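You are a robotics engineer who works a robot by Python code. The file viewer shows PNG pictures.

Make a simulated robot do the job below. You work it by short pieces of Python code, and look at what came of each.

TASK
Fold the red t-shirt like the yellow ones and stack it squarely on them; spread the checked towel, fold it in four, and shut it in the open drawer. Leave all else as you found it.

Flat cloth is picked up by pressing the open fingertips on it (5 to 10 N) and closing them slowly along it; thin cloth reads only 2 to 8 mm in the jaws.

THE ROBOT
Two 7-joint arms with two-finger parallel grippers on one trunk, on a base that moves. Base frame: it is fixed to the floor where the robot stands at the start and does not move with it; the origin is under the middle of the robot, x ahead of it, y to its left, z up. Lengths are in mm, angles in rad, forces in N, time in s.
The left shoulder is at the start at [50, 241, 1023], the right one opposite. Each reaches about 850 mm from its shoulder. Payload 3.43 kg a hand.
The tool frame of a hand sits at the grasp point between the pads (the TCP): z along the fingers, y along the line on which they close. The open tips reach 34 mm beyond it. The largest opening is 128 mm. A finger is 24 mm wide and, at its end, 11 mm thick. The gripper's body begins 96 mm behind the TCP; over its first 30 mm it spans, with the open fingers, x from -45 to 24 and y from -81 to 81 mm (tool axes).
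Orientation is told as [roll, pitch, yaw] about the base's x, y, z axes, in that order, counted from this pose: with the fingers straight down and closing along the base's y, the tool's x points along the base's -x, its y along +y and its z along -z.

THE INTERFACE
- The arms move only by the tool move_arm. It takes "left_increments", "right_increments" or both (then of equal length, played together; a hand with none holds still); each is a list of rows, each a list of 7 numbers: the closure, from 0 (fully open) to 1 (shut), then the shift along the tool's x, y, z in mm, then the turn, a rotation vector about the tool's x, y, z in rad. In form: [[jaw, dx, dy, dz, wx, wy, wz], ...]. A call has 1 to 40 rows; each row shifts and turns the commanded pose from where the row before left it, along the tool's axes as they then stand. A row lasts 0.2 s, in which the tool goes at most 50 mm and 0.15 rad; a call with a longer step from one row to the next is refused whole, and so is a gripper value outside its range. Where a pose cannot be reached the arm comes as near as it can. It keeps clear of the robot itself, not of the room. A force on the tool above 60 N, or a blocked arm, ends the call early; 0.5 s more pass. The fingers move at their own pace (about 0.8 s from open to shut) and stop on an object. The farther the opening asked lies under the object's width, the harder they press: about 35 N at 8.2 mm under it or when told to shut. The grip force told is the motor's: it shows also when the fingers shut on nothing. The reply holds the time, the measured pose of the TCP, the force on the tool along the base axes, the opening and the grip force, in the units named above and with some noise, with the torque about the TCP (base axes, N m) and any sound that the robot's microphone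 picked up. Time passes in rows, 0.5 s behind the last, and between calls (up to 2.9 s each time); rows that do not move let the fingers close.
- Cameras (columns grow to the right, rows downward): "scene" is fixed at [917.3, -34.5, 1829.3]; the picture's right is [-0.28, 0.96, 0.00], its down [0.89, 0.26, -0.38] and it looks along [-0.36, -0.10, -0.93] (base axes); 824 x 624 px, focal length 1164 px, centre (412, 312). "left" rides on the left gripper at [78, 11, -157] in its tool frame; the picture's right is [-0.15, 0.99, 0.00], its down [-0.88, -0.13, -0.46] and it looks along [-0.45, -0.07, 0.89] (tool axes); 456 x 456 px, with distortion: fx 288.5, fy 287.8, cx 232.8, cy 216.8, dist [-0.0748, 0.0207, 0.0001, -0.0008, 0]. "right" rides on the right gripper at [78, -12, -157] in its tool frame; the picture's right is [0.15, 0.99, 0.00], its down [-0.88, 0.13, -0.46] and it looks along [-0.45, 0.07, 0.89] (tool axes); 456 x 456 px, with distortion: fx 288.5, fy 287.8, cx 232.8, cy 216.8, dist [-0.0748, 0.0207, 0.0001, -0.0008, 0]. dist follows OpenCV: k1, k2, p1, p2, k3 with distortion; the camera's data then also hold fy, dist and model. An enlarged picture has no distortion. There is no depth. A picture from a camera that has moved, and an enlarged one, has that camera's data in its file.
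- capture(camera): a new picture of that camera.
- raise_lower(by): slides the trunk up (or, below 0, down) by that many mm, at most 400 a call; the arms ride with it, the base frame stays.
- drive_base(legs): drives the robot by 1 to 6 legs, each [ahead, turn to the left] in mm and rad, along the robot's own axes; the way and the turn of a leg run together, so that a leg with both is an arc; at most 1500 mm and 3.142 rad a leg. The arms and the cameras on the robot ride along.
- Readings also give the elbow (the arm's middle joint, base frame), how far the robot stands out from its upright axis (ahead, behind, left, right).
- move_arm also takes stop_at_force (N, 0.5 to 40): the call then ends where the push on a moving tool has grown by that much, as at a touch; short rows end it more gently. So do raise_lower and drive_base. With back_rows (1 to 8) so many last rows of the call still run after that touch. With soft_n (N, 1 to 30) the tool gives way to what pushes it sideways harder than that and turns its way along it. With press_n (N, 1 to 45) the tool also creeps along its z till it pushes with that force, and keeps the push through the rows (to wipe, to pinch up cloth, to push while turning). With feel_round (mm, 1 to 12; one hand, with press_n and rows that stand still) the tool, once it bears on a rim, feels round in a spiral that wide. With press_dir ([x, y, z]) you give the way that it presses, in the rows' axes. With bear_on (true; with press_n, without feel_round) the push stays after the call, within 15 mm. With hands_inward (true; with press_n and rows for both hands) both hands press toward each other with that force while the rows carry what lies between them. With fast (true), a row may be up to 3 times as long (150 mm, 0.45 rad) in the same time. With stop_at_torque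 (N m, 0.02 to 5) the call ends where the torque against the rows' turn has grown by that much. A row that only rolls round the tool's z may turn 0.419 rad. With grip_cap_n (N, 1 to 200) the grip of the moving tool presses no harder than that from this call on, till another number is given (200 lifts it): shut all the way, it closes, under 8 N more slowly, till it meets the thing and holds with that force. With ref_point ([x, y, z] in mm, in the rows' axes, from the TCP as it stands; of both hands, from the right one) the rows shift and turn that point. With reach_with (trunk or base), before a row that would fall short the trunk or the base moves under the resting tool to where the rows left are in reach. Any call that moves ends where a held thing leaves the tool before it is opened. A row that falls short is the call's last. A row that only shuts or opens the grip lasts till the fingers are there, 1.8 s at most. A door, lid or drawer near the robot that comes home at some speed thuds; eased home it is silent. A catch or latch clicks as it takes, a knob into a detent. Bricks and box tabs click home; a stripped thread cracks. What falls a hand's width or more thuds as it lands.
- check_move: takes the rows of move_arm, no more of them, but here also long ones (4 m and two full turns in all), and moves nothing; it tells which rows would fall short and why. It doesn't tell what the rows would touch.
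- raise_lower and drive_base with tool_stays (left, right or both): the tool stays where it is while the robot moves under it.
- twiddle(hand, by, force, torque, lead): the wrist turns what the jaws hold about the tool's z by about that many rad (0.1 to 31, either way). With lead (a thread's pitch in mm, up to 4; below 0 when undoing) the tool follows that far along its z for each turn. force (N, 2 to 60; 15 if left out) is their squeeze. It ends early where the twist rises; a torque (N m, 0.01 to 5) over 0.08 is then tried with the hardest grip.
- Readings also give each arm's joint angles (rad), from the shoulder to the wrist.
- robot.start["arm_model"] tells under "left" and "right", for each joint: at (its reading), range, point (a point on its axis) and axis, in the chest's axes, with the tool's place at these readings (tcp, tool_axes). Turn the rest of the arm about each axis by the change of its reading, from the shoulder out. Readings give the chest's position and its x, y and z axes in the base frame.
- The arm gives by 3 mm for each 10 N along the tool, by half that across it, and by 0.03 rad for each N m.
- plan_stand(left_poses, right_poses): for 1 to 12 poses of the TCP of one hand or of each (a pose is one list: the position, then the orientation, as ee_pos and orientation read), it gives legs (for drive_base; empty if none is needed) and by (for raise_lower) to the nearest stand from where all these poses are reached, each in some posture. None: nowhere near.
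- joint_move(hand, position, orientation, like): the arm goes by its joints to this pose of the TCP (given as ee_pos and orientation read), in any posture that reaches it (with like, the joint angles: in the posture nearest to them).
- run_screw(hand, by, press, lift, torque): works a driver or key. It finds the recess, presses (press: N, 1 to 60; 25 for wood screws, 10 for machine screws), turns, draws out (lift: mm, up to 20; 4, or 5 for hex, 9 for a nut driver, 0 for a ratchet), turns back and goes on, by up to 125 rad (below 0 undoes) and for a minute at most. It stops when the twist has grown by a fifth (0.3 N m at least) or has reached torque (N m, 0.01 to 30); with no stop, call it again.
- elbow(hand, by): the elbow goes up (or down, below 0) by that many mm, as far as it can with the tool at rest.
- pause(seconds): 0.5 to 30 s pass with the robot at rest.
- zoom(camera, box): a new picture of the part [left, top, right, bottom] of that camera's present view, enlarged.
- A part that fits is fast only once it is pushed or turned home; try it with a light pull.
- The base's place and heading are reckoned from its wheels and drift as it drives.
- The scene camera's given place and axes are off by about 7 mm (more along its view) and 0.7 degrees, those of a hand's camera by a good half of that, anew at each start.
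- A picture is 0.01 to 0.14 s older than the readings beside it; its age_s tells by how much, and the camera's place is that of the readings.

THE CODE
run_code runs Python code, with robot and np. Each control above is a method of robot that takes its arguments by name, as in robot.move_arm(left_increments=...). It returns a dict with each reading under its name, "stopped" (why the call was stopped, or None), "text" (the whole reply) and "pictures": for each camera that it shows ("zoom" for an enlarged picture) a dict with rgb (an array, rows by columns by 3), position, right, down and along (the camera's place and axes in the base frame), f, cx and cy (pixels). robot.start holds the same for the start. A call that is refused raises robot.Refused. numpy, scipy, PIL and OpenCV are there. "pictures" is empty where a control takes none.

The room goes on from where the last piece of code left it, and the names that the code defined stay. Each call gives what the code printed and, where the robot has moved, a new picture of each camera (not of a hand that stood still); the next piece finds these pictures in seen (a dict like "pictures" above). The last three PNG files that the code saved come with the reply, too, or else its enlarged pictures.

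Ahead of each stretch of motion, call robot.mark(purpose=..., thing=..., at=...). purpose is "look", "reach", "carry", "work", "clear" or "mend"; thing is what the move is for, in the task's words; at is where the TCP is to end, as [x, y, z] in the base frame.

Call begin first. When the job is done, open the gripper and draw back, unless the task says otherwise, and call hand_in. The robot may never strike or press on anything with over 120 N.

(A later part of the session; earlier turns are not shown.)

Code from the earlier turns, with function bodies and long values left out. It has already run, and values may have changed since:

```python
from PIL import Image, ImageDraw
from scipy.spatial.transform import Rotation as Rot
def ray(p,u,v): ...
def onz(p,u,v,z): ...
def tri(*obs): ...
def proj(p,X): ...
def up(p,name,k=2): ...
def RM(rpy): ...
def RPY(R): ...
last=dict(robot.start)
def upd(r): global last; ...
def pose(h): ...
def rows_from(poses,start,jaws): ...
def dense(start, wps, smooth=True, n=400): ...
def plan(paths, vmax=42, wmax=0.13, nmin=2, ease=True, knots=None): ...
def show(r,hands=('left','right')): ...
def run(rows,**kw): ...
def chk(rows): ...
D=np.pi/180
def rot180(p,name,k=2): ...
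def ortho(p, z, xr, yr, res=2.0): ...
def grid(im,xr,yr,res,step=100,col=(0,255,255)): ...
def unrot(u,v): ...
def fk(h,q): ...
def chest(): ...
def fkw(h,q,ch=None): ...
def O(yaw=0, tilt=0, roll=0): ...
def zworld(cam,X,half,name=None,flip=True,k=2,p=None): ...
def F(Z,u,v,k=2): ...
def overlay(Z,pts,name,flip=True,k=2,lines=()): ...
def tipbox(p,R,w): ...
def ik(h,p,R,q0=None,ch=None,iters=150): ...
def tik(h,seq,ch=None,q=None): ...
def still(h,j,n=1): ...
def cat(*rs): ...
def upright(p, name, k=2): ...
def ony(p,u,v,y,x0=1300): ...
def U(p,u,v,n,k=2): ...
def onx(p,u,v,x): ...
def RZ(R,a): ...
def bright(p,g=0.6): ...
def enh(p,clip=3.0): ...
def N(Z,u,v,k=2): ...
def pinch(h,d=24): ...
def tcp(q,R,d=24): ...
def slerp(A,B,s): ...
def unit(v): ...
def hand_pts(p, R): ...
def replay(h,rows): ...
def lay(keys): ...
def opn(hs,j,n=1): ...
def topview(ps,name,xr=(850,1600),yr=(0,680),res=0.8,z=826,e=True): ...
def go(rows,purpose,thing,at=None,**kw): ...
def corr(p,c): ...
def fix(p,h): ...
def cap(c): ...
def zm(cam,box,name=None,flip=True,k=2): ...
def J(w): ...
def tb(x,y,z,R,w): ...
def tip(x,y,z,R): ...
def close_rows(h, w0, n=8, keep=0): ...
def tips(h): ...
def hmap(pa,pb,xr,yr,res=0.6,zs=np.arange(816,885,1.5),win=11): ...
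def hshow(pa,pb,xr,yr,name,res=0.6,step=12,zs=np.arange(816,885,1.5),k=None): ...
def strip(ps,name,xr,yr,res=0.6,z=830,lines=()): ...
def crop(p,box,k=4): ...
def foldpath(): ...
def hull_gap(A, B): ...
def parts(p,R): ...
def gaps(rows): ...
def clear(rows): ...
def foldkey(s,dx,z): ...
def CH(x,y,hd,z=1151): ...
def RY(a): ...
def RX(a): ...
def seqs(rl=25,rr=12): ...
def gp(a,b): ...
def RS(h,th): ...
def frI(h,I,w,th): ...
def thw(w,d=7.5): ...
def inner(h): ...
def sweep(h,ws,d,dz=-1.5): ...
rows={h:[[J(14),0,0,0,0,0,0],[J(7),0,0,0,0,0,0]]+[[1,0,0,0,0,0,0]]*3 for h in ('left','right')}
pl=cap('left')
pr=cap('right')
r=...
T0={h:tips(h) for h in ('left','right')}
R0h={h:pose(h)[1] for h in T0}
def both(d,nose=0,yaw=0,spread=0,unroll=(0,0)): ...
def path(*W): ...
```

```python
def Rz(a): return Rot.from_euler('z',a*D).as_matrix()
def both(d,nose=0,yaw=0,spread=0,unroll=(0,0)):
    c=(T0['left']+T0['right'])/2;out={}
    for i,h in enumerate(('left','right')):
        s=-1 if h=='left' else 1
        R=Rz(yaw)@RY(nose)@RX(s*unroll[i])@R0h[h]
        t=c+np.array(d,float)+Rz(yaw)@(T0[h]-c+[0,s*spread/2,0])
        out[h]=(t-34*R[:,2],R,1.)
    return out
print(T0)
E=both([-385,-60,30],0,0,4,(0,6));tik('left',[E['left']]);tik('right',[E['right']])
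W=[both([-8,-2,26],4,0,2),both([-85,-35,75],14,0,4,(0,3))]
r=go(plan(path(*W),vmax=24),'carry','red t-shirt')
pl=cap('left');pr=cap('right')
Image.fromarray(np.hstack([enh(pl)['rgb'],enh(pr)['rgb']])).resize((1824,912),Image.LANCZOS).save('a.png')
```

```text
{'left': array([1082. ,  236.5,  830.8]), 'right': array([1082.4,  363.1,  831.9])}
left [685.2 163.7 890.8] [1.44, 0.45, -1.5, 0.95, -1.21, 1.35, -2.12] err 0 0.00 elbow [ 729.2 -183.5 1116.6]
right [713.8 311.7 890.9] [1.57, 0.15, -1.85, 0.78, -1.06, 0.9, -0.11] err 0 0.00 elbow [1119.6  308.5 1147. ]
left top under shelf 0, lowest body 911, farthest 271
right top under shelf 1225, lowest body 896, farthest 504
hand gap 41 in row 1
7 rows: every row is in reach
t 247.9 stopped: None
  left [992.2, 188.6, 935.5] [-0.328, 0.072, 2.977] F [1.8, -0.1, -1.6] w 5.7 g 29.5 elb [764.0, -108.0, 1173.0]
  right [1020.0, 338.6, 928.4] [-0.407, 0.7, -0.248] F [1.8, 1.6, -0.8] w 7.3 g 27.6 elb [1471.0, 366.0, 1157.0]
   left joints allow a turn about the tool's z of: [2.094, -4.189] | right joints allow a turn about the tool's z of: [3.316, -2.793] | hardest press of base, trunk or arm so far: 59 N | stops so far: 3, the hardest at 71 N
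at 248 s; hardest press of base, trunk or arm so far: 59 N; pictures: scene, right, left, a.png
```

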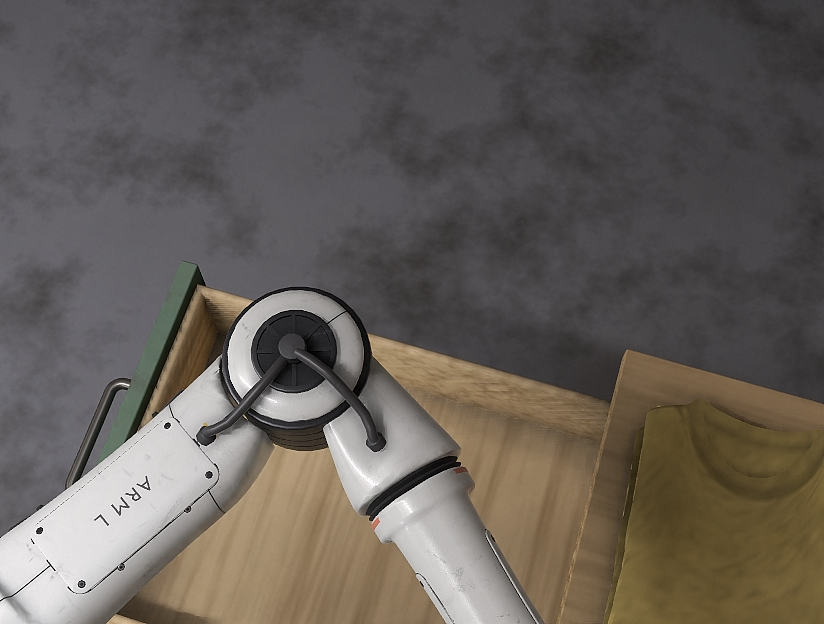

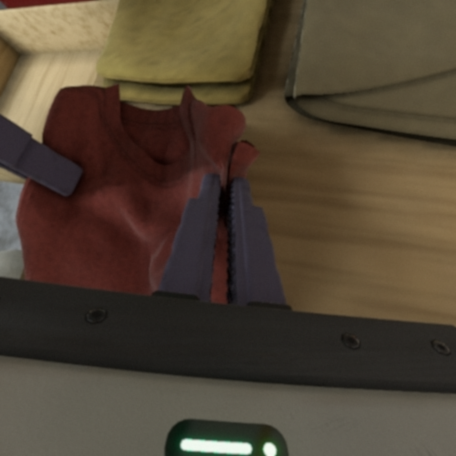

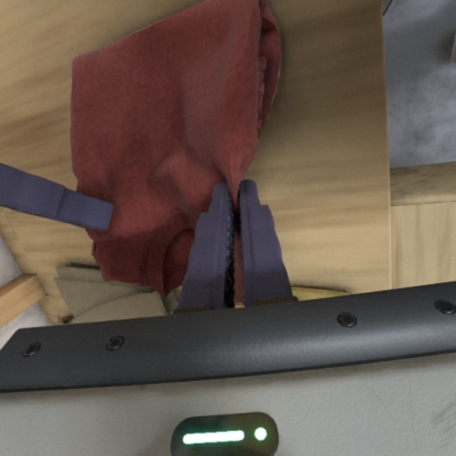

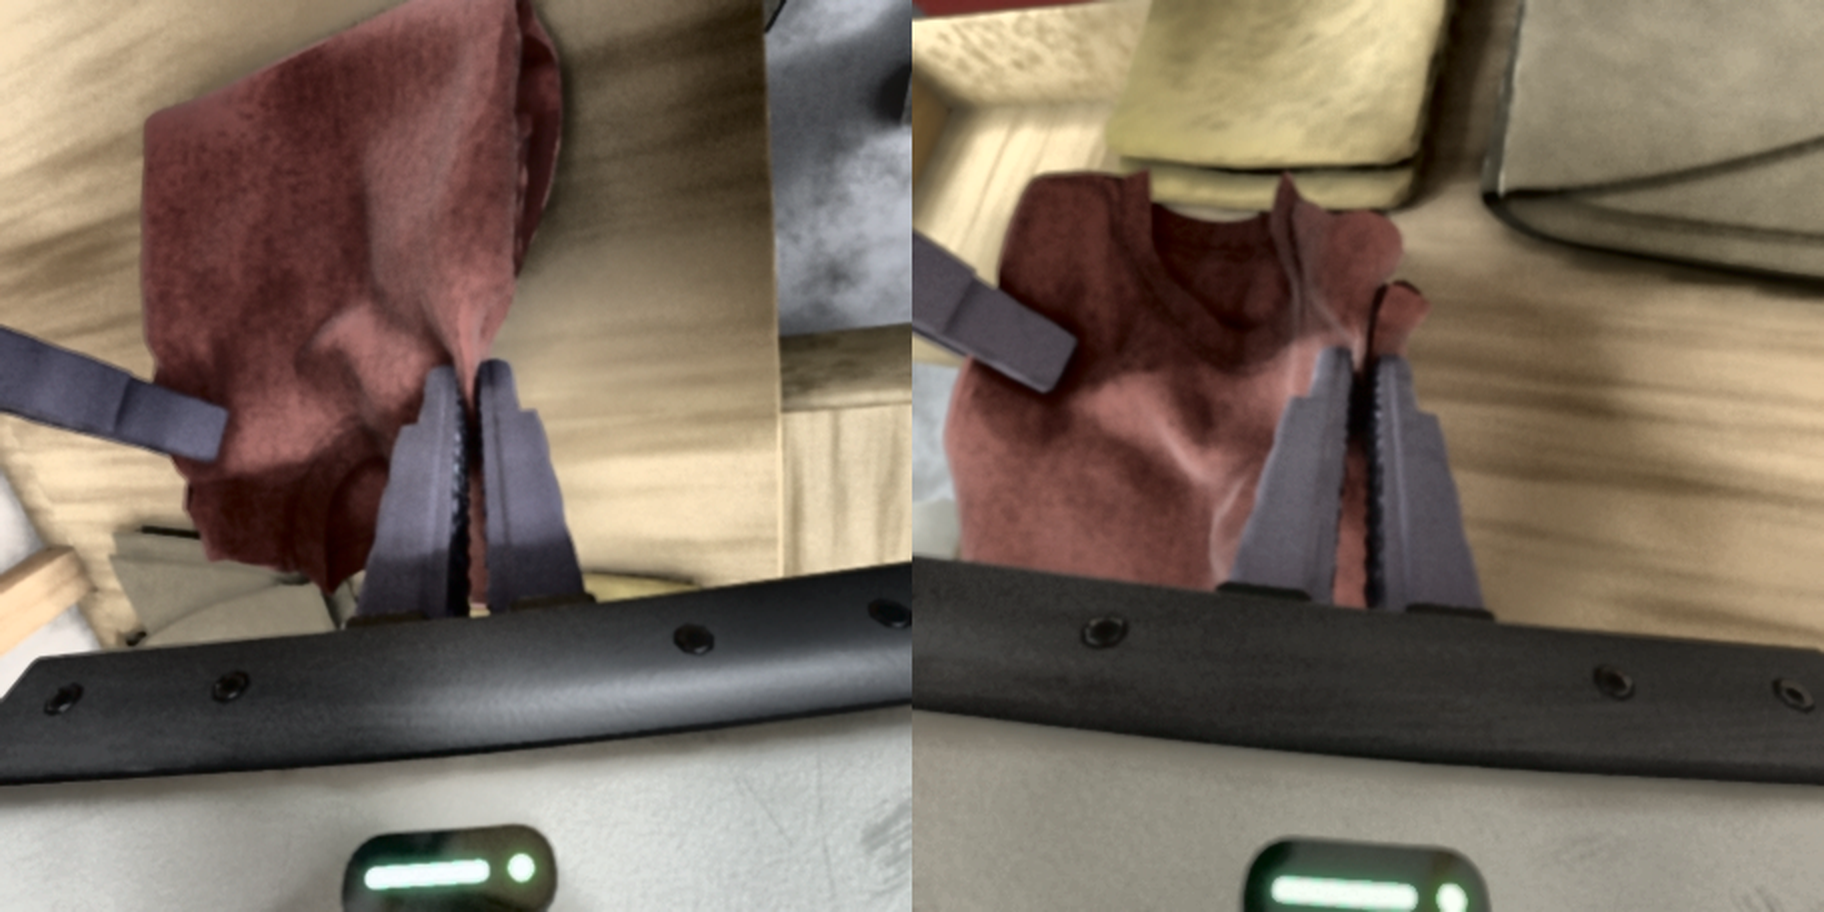

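```python
Z=zm('right',[80,0,300,130],'b.png',flip=False)
print(Z['rgb'].shape)
strip([pr],'a.png',(600,1000),(90,400),res=0.45,z=848)
pr_s1=pr;pl_s1=pl;Z_s1=Z
sc=cap('scene');strip([sc],'c.png',(480,800),(20,340),res=0.45,z=850)
```

```text
(456, 456, 3)
at 248 s; hardest press of base, trunk or arm so far: 59 N; pictures: b.png, a.png, c.png
```

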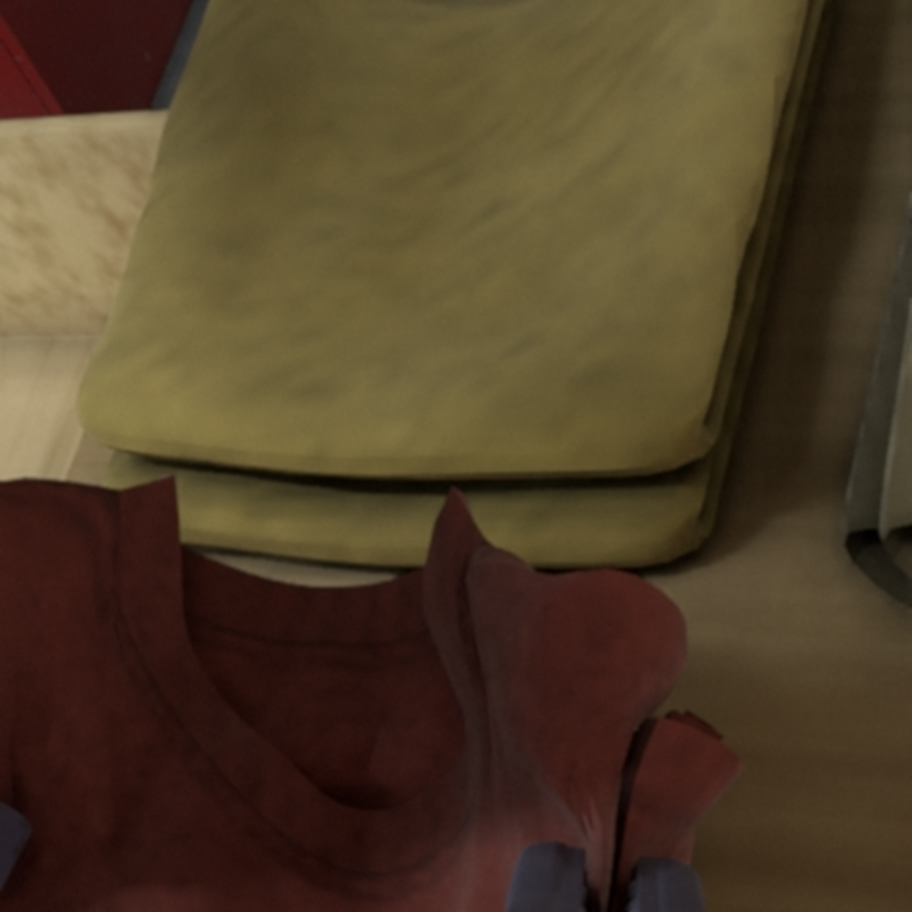

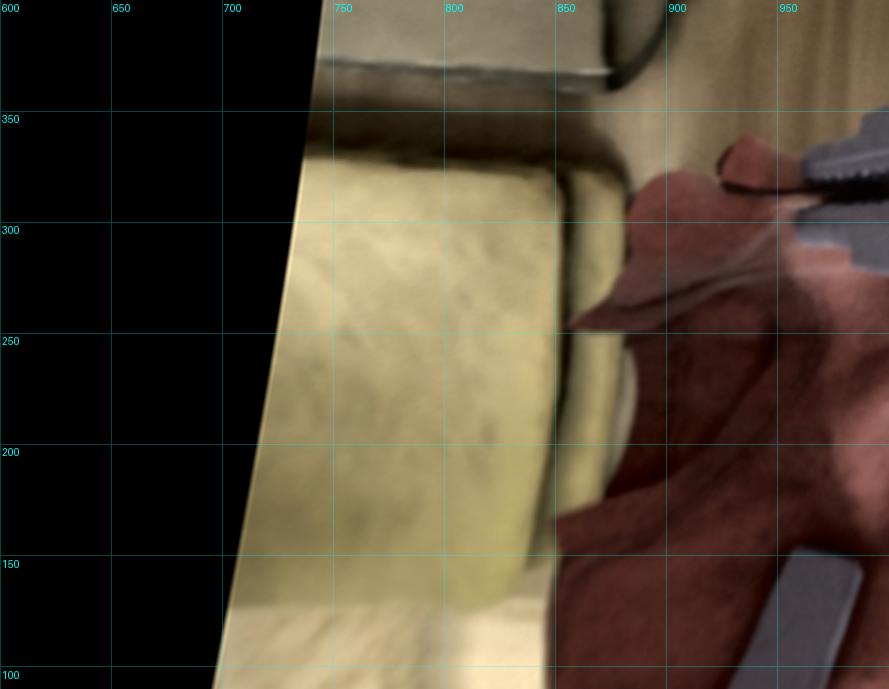

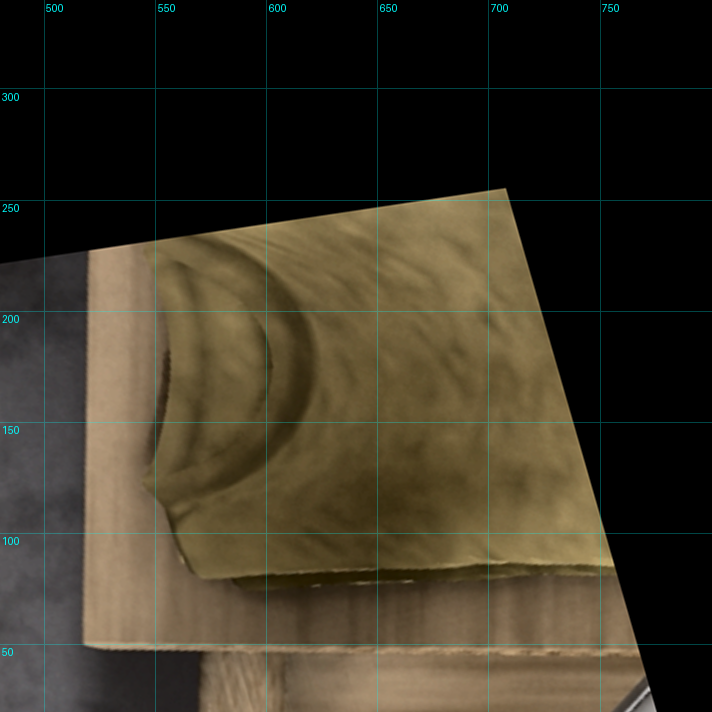

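```python
W=[both([-170,-66,100],18,1,4,(0,3)),both([-285,-68,118],18,1.5,4,(0,4))]
r=go(plan(path(*W),vmax=28),'carry','red t-shirt')
pl=cap('left');pr=cap('right')
Image.fromarray(np.hstack([enh(pl)['rgb'],enh(pr)['rgb']])).resize((1824,912),Image.LANCZOS).save('a.png')
strip([pl,pr],'b.png',(560,1000),(80,400),res=0.5,z=852)
print(tips('left'),tips('right'))
```

```text
left top under shelf 0, lowest body 999, farthest 229
right top under shelf 1247, lowest body 943, farthest 462
hand gap 44 in row 7
9 rows: every row is in reach
t 250.6 stopped: None
  left [797.7, 155.6, 980.5] [-0.328, 0.004, 2.997] F [0.8, -0.8, -0.4] w 5.7 g 29.3 elb [720.0, -212.0, 1182.0]
  right [820.2, 304.9, 971.8] [-0.407, 0.771, -0.229] F [0.8, 1.9, -1.2] w 7.3 g 27.5 elb [1282.0, 390.0, 1187.0]
   left joints allow a turn about the tool's z of: [1.571, -4.363] | right joints allow a turn about the tool's z of: [4.014, -3.142] | hardest press of base, trunk or arm so far: 59 N | stops so far: 3, the hardest at 71 N
[799.4 166.4 948.3] [796.  296.7 949.4]
at 251 s; hardest press of base, trunk or arm so far: 59 N; pictures: scene, right, left, a.png, b.png
```

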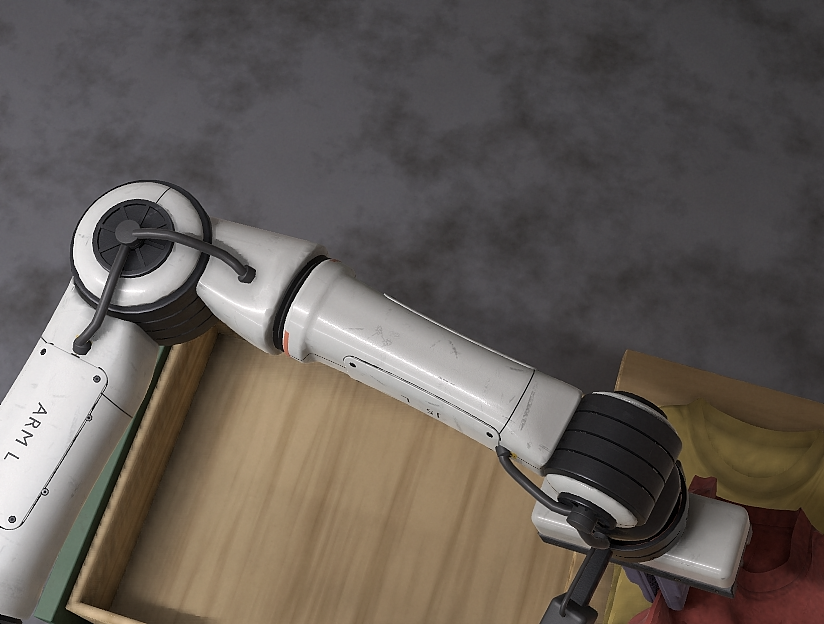

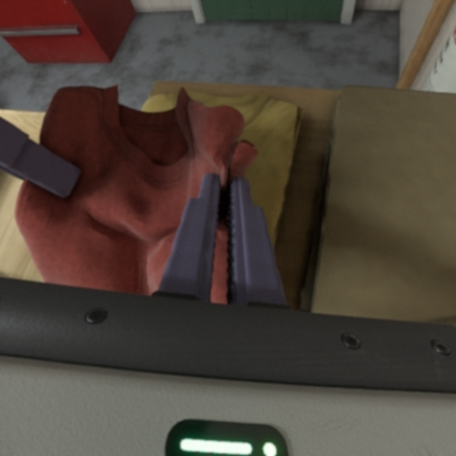

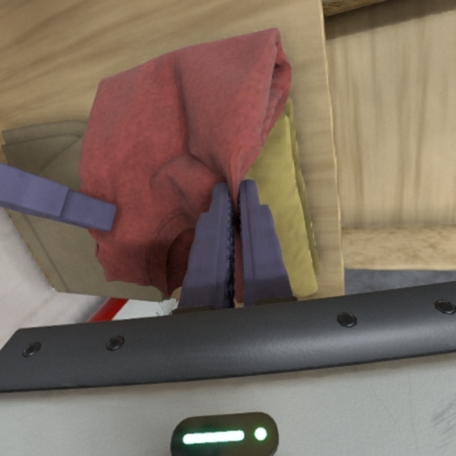

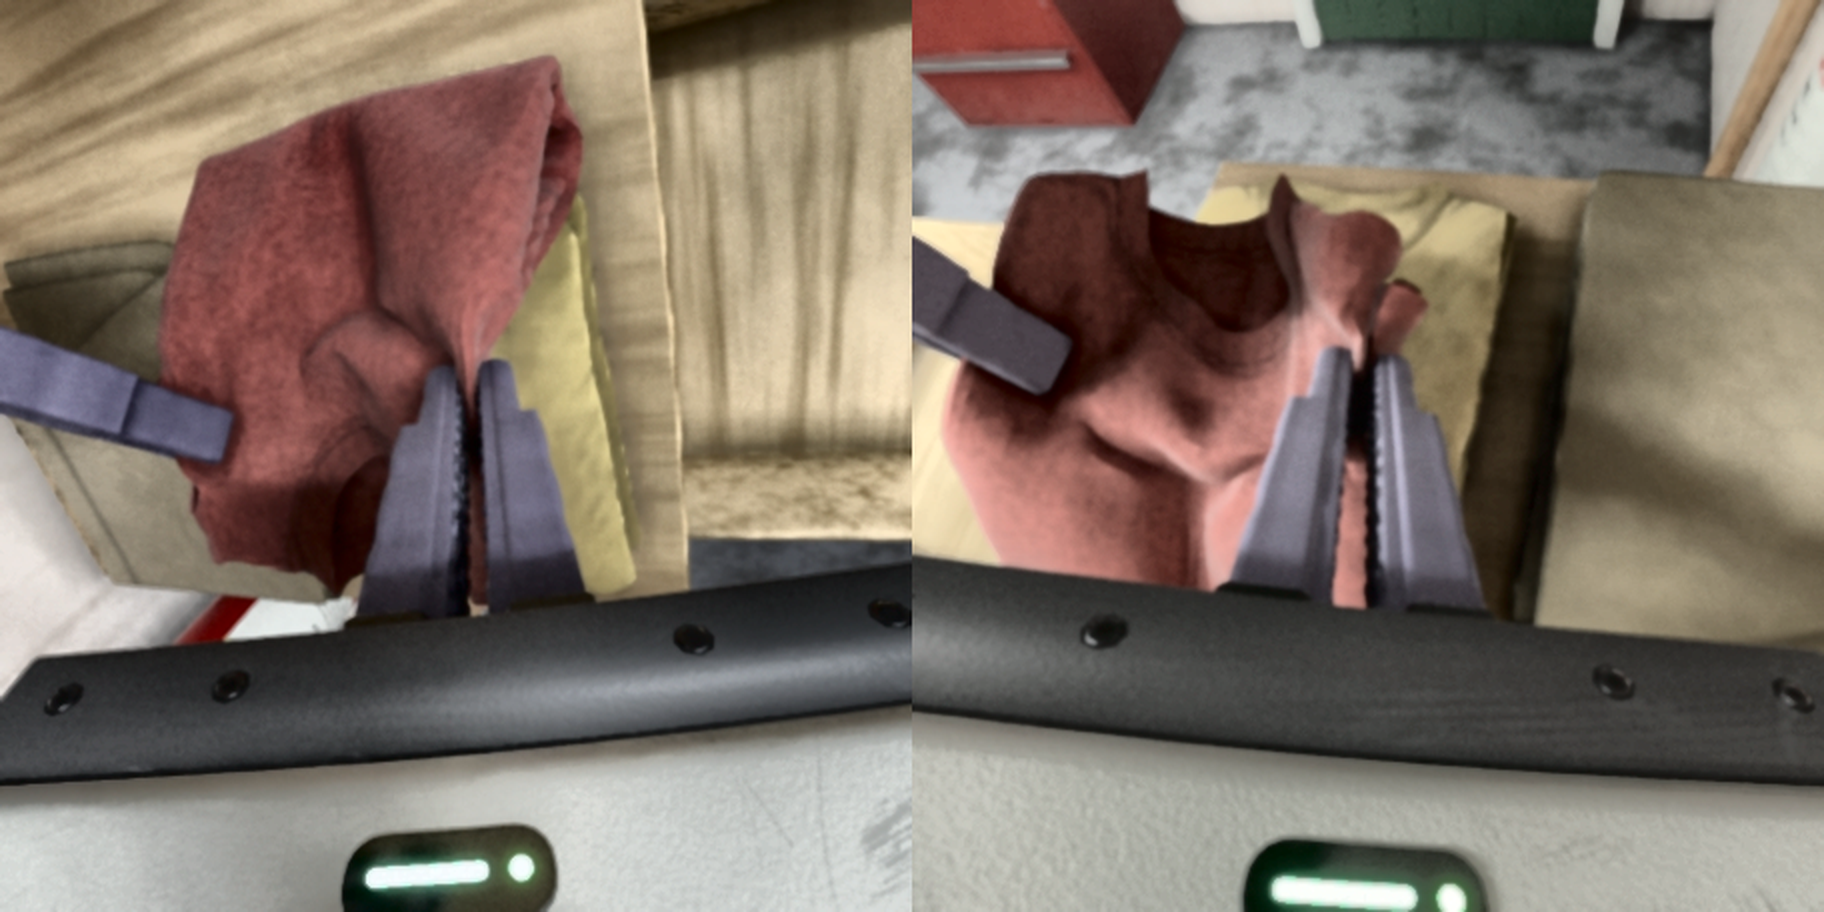

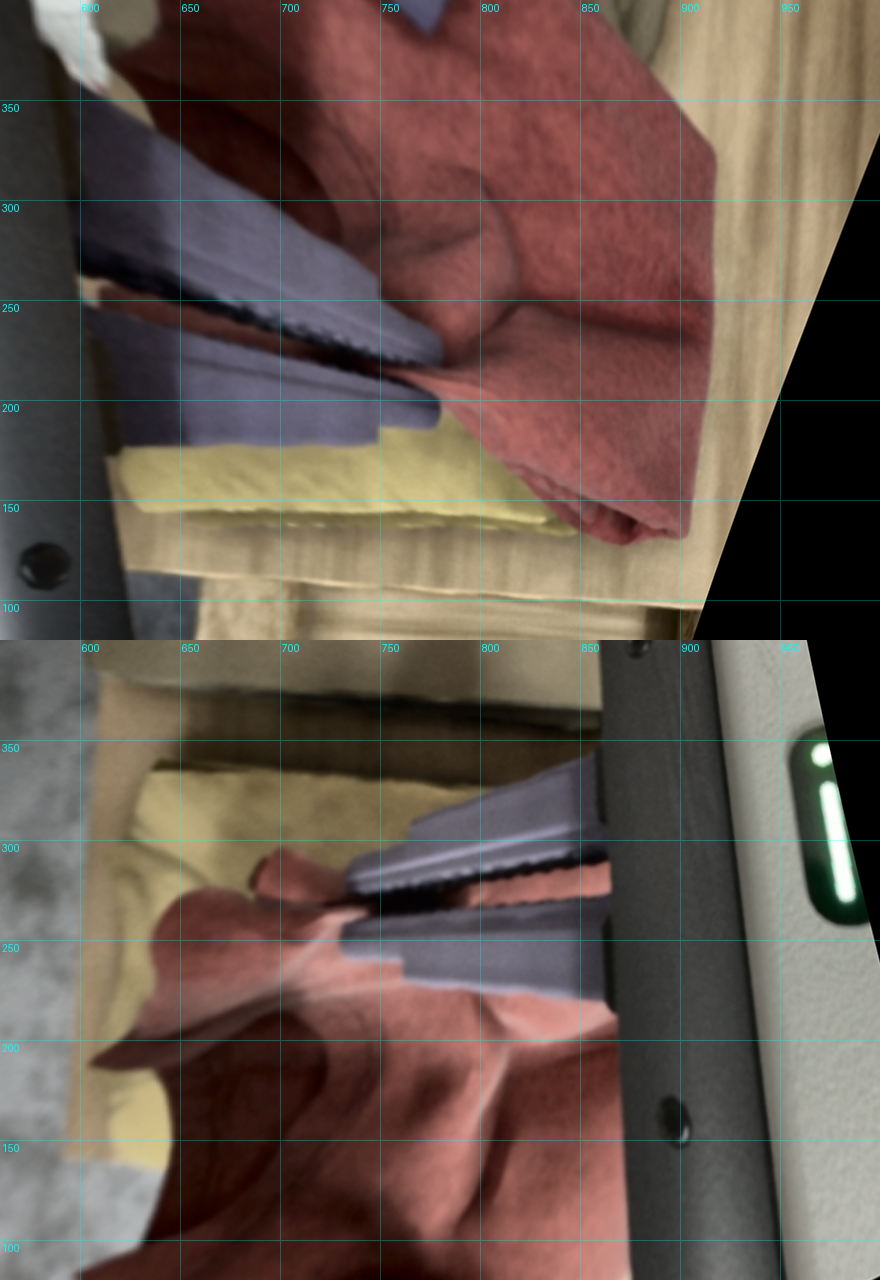

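```python
W=[both([-338,-65,95],14,1,5,(0,5)),both([-380,-62,44],2,1,6,(0,6))]
r=go(plan(path(*W),vmax=20),'carry','red t-shirt')
pl=cap('left');pr=cap('right')
Image.fromarray(np.hstack([enh(pl)['rgb'],enh(pr)['rgb']])).resize((1824,912),Image.LANCZOS).save('a.png')
strip([pl,pr],'b.png',(560,940),(80,400),res=0.5,z=870)
zm('scene',[590,390,824,624],'c.png',flip=False)
print(tips('left'),tips('right'))
```

```text
left top under shelf 0, lowest body 949, farthest 193
right top under shelf 1251, lowest body 941, farthest 453
hand gap 44 in row 1
8 rows: every row is in reach
t 253.4 stopped: None
  left [693.6, 160.2, 905.8] [-0.382, 0.281, 2.983] F [2.1, -2.3, 3.0] w 5.7 g 30.0 elb [724.0, -199.0, 1123.0]
  right [719.1, 311.8, 906.2] [-0.293, 0.513, -0.178] F [1.1, 1.6, 0.6] w 7.3 g 27.6 elb [1134.0, 322.0, 1154.0]
   left joints allow a turn about the tool's z of: [0.873, -5.411] | right joints allow a turn about the tool's z of: [3.491, -2.967] | hardest press of base, trunk or arm so far: 59 N | stops so far: 3, the hardest at 71 N
[704.2 171.3 875.5] [701.6 305.  877.8]
at 253 s; hardest press of base, trunk or arm so far: 59 N; pictures: scene, right, left, a.png, b.png, c.png
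```

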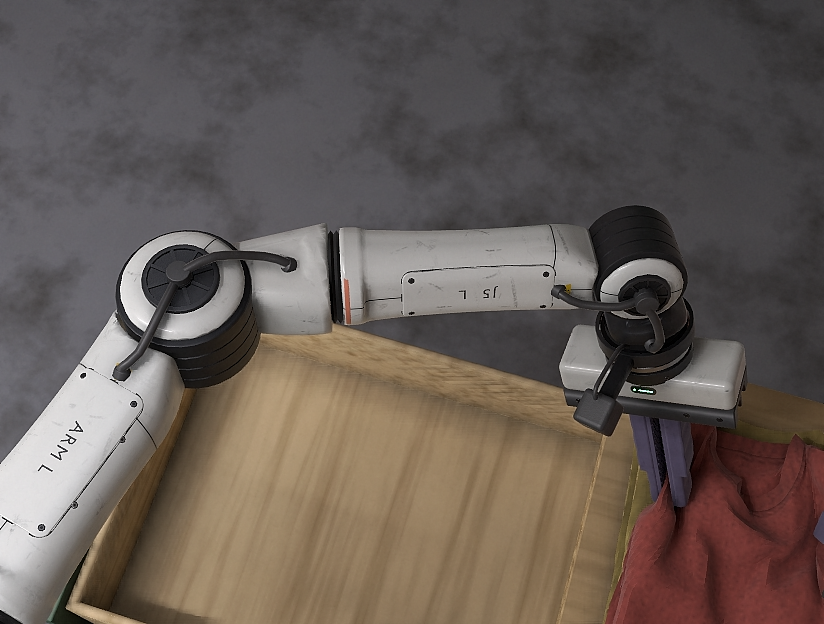

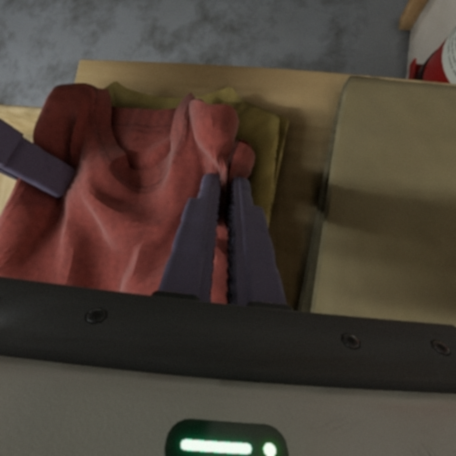

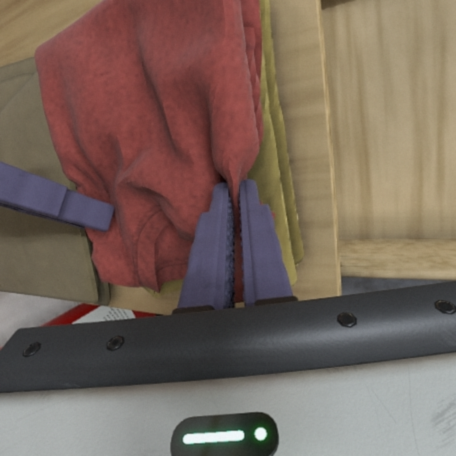

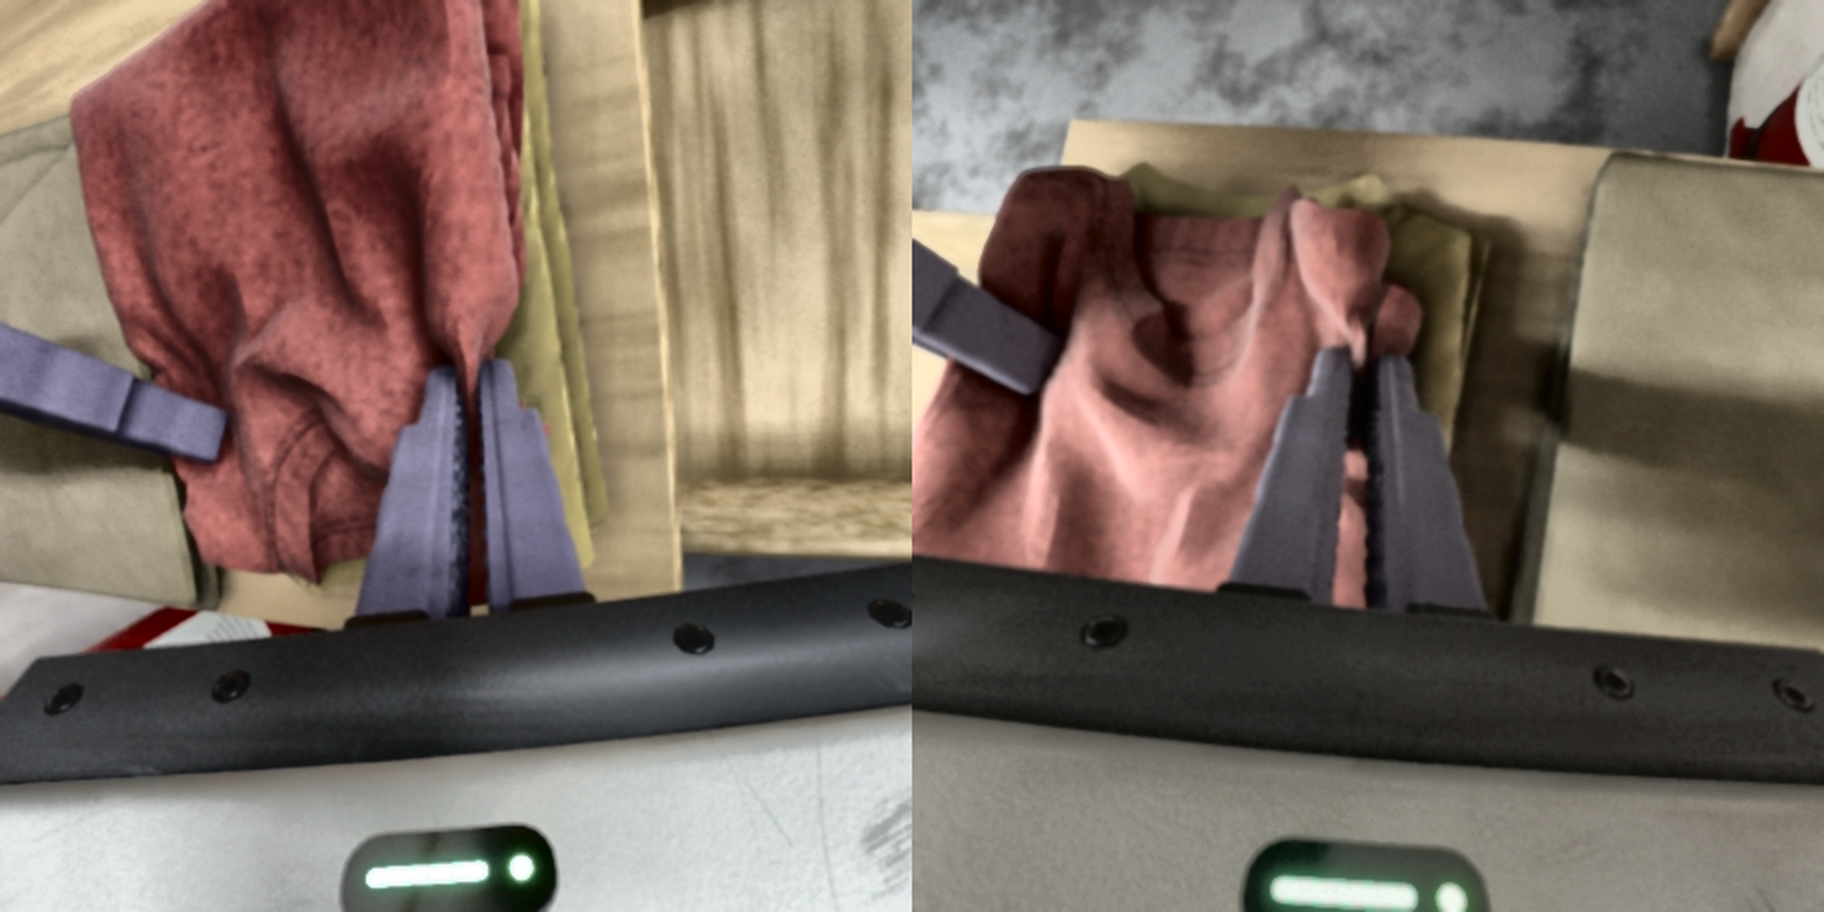

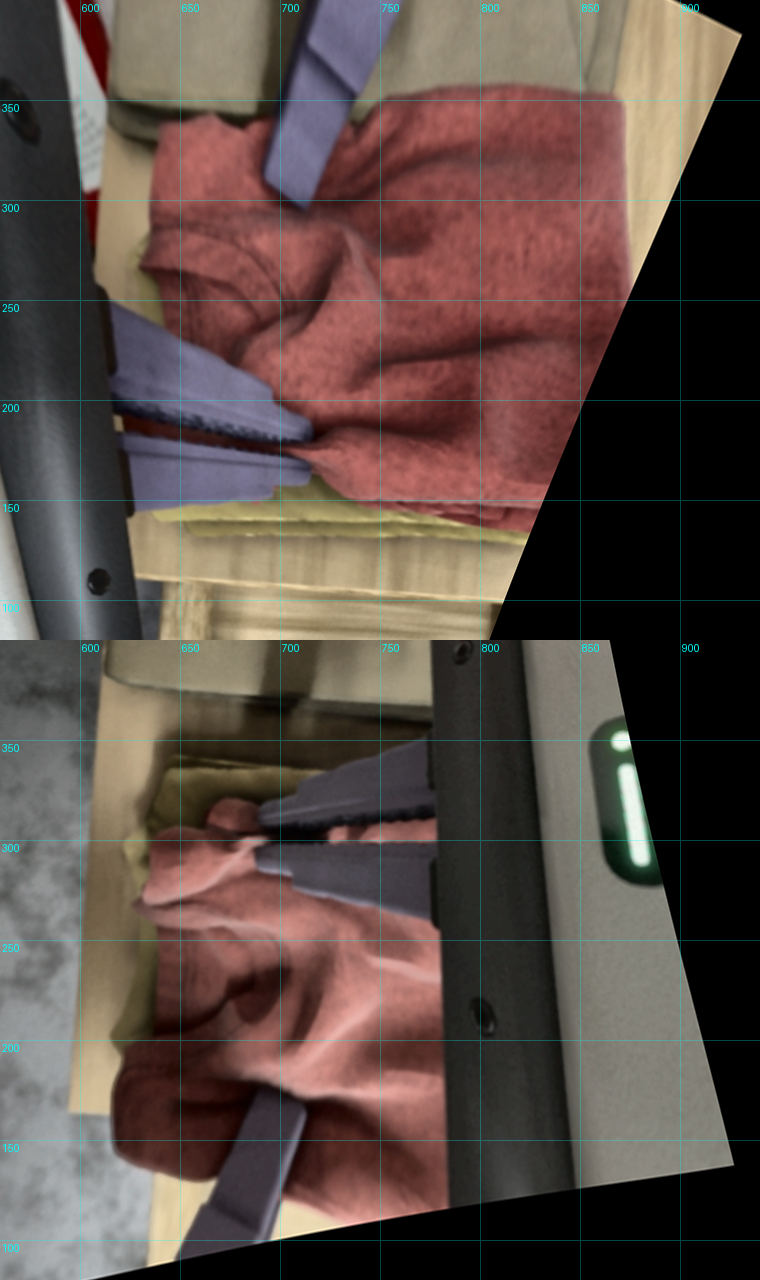

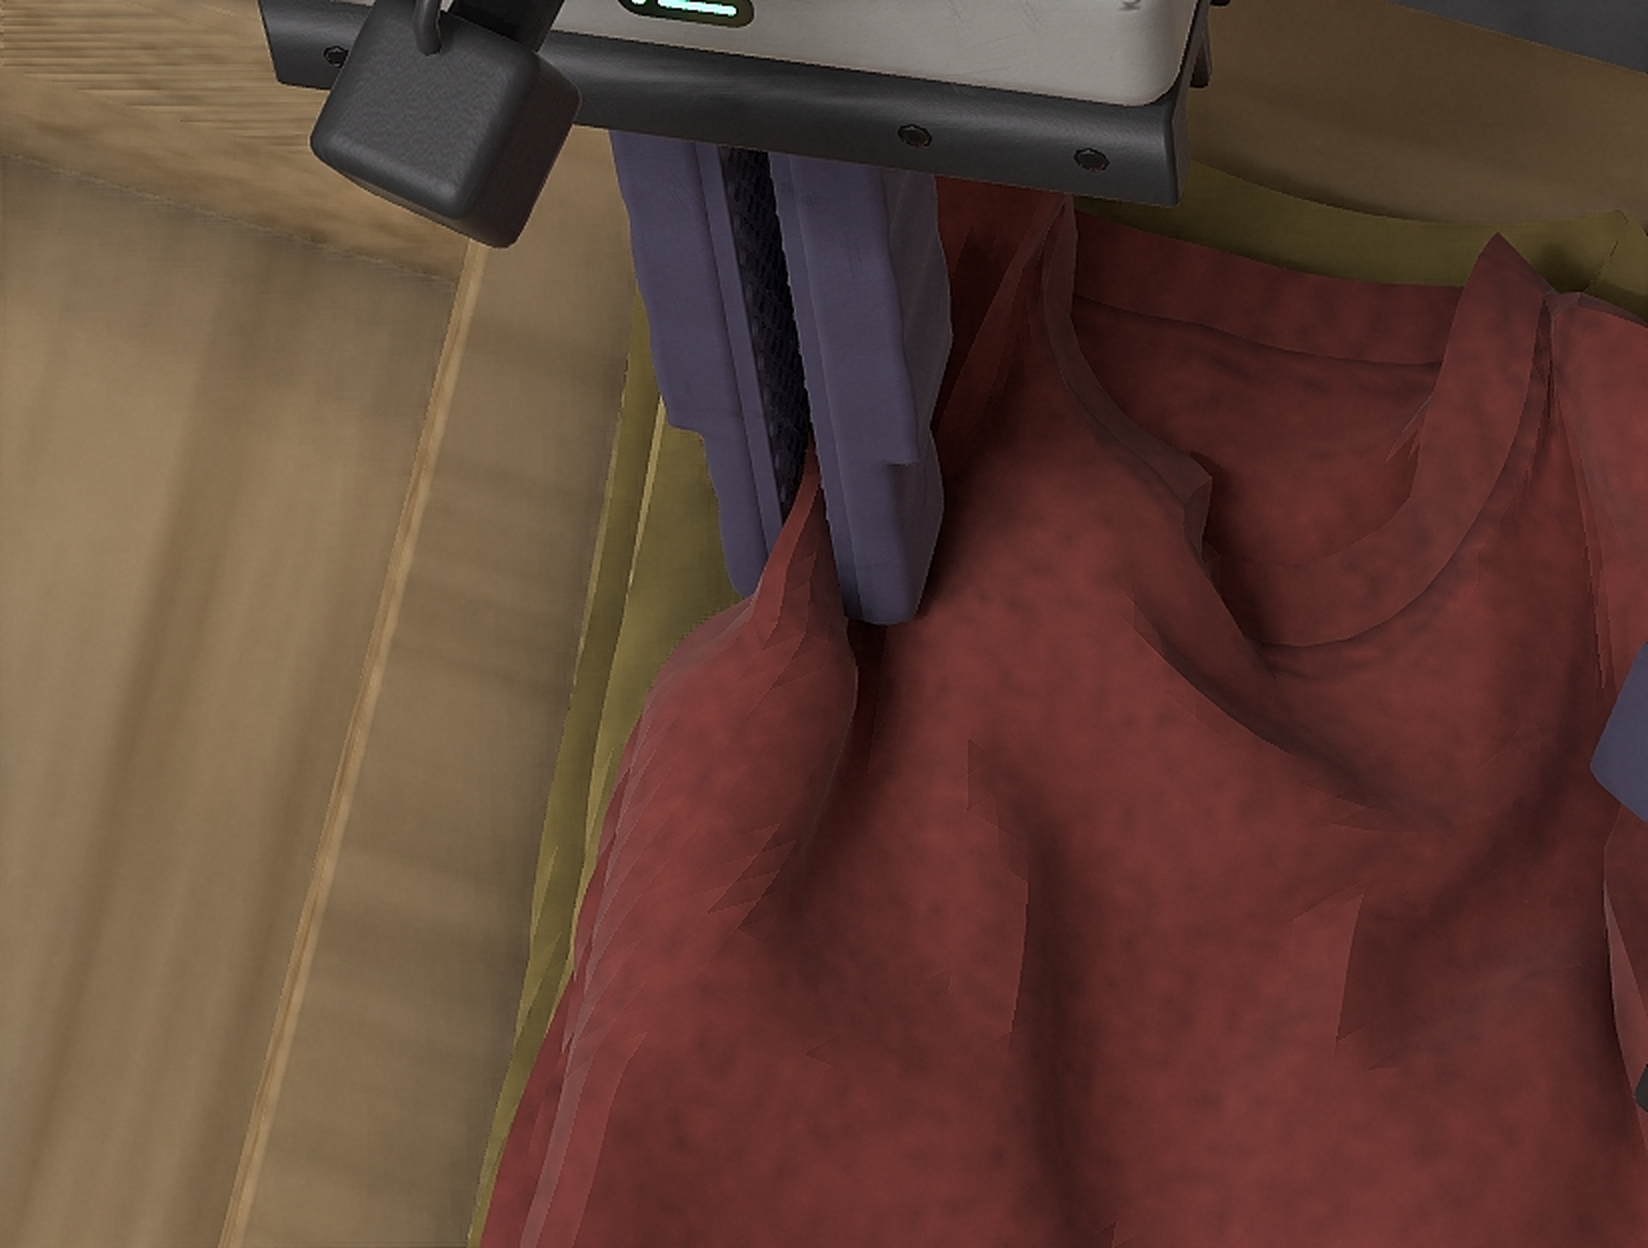

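```python
Z=zm('right',[20,50,170,200],'a.png',flip=False)
Z=zm('right',[160,60,310,210],'b.png',flip=False)
```

```text
at 253 s; hardest press of base, trunk or arm so far: 59 N; pictures: a.png, b.png
```

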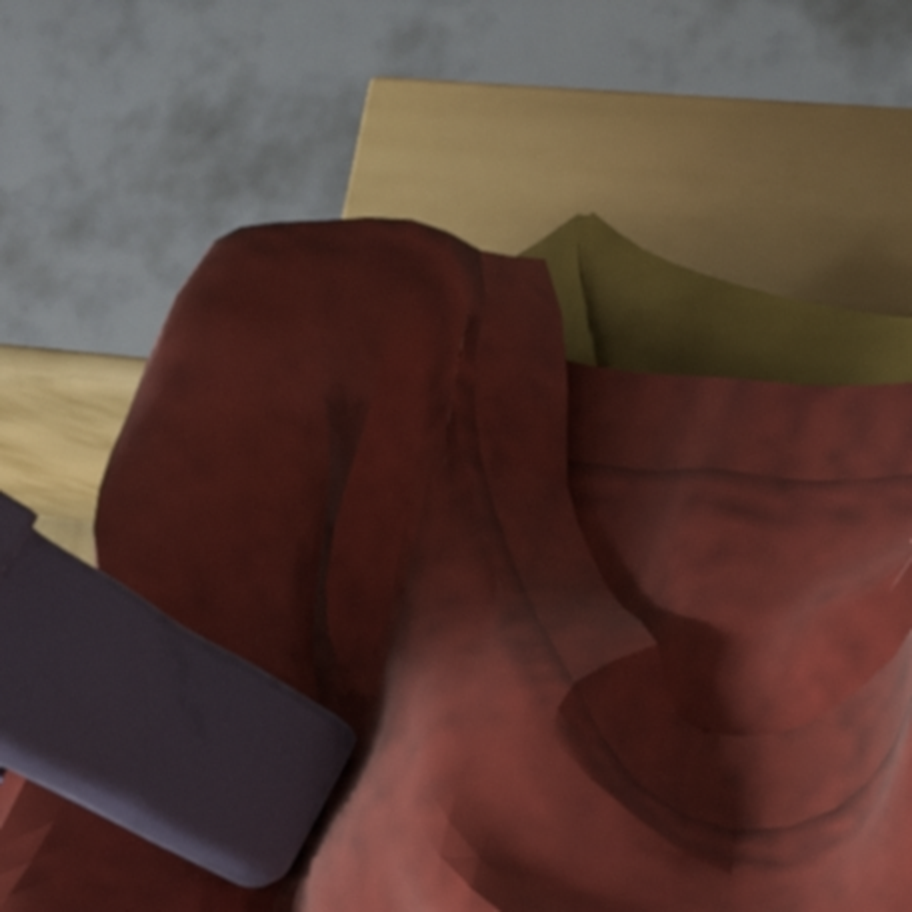

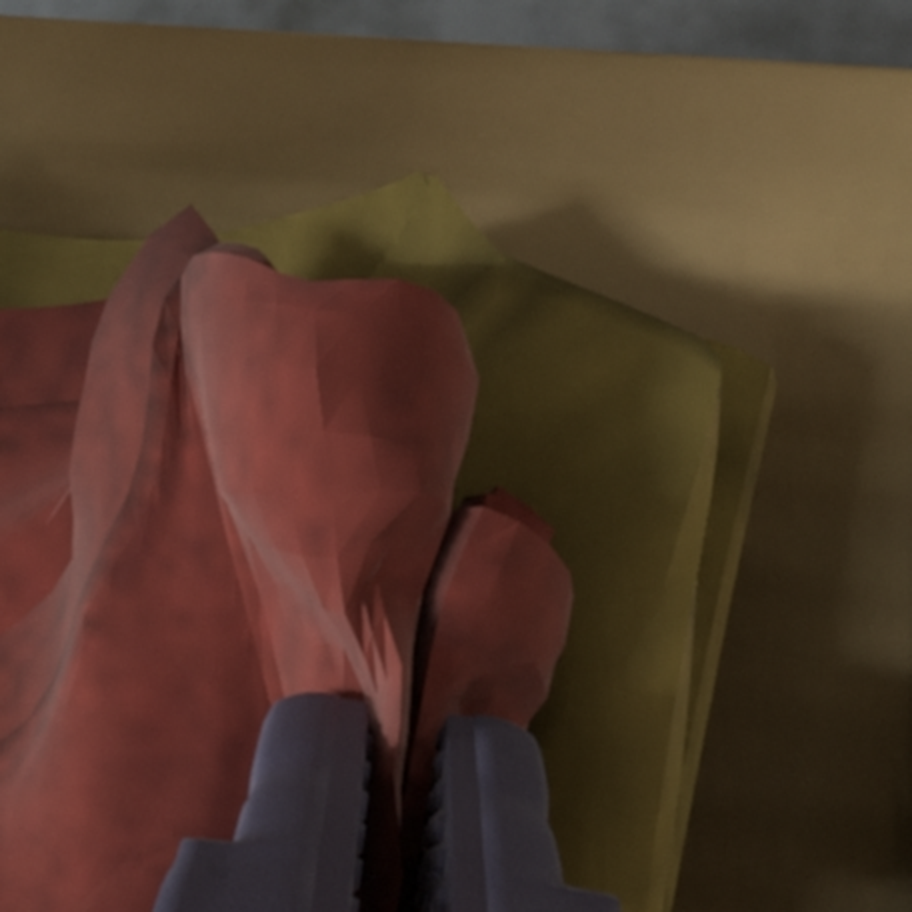

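```python
IL=inner('left');IR=inner('right');print(IL,IR)
rows=plan({'left':[frI('left',IL+[0,0,3],44,6)],'right':[frI('right',IR+[0,0,1],44,6)]},wmax=0.07,nmin=4)
for h in rows: rows[h].append([J(44),0,0,0,0,0,0])
r=go(rows,'clear','red t-shirt')
pl=cap('left');pr=cap('right')
Image.fromarray(np.hstack([enh(pl)['rgb'],enh(pr)['rgb']])).resize((1824,912),Image.LANCZOS).save('a.png')
strip([pl,pr],'b.png',(560,940),(80,400),res=0.5,z=875)
print(inner('left'),inner('right'))
```

```text
[704.4 174.  876.5] [701.5 301.4 878.8]
left top under shelf 0, lowest body 952, farthest 206
right top under shelf 1218, lowest body 945, farthest 412
hand gap 50 in row 1
6 rows: every row is in reach
t 254.8 stopped: None
  left [691.3, 149.3, 908.3] [-0.112, 0.345, 3.056] F [1.4, -0.2, -1.0] w 43.7 g 0.4 elb [746.0, -138.0, 1139.0]
  right [718.8, 324.8, 905.5] [-0.119, 0.496, -0.11] F [0.0, 1.2, -0.4] w 44.2 g 0.4 elb [1126.0, 315.0, 1171.0]
   left joints allow a turn about the tool's z of: [0.873, -5.236] | right joints allow a turn about the tool's z of: [3.316, -2.967] | hardest press of base, trunk or arm so far: 59 N | stops so far: 3, the hardest at 71 N
[704.  173.8 878.8] [701.2 300.6 878.1]
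at 255 s; hardest press of base, trunk or arm so far: 59 N; pictures: scene, right, left, a.png, b.png
```

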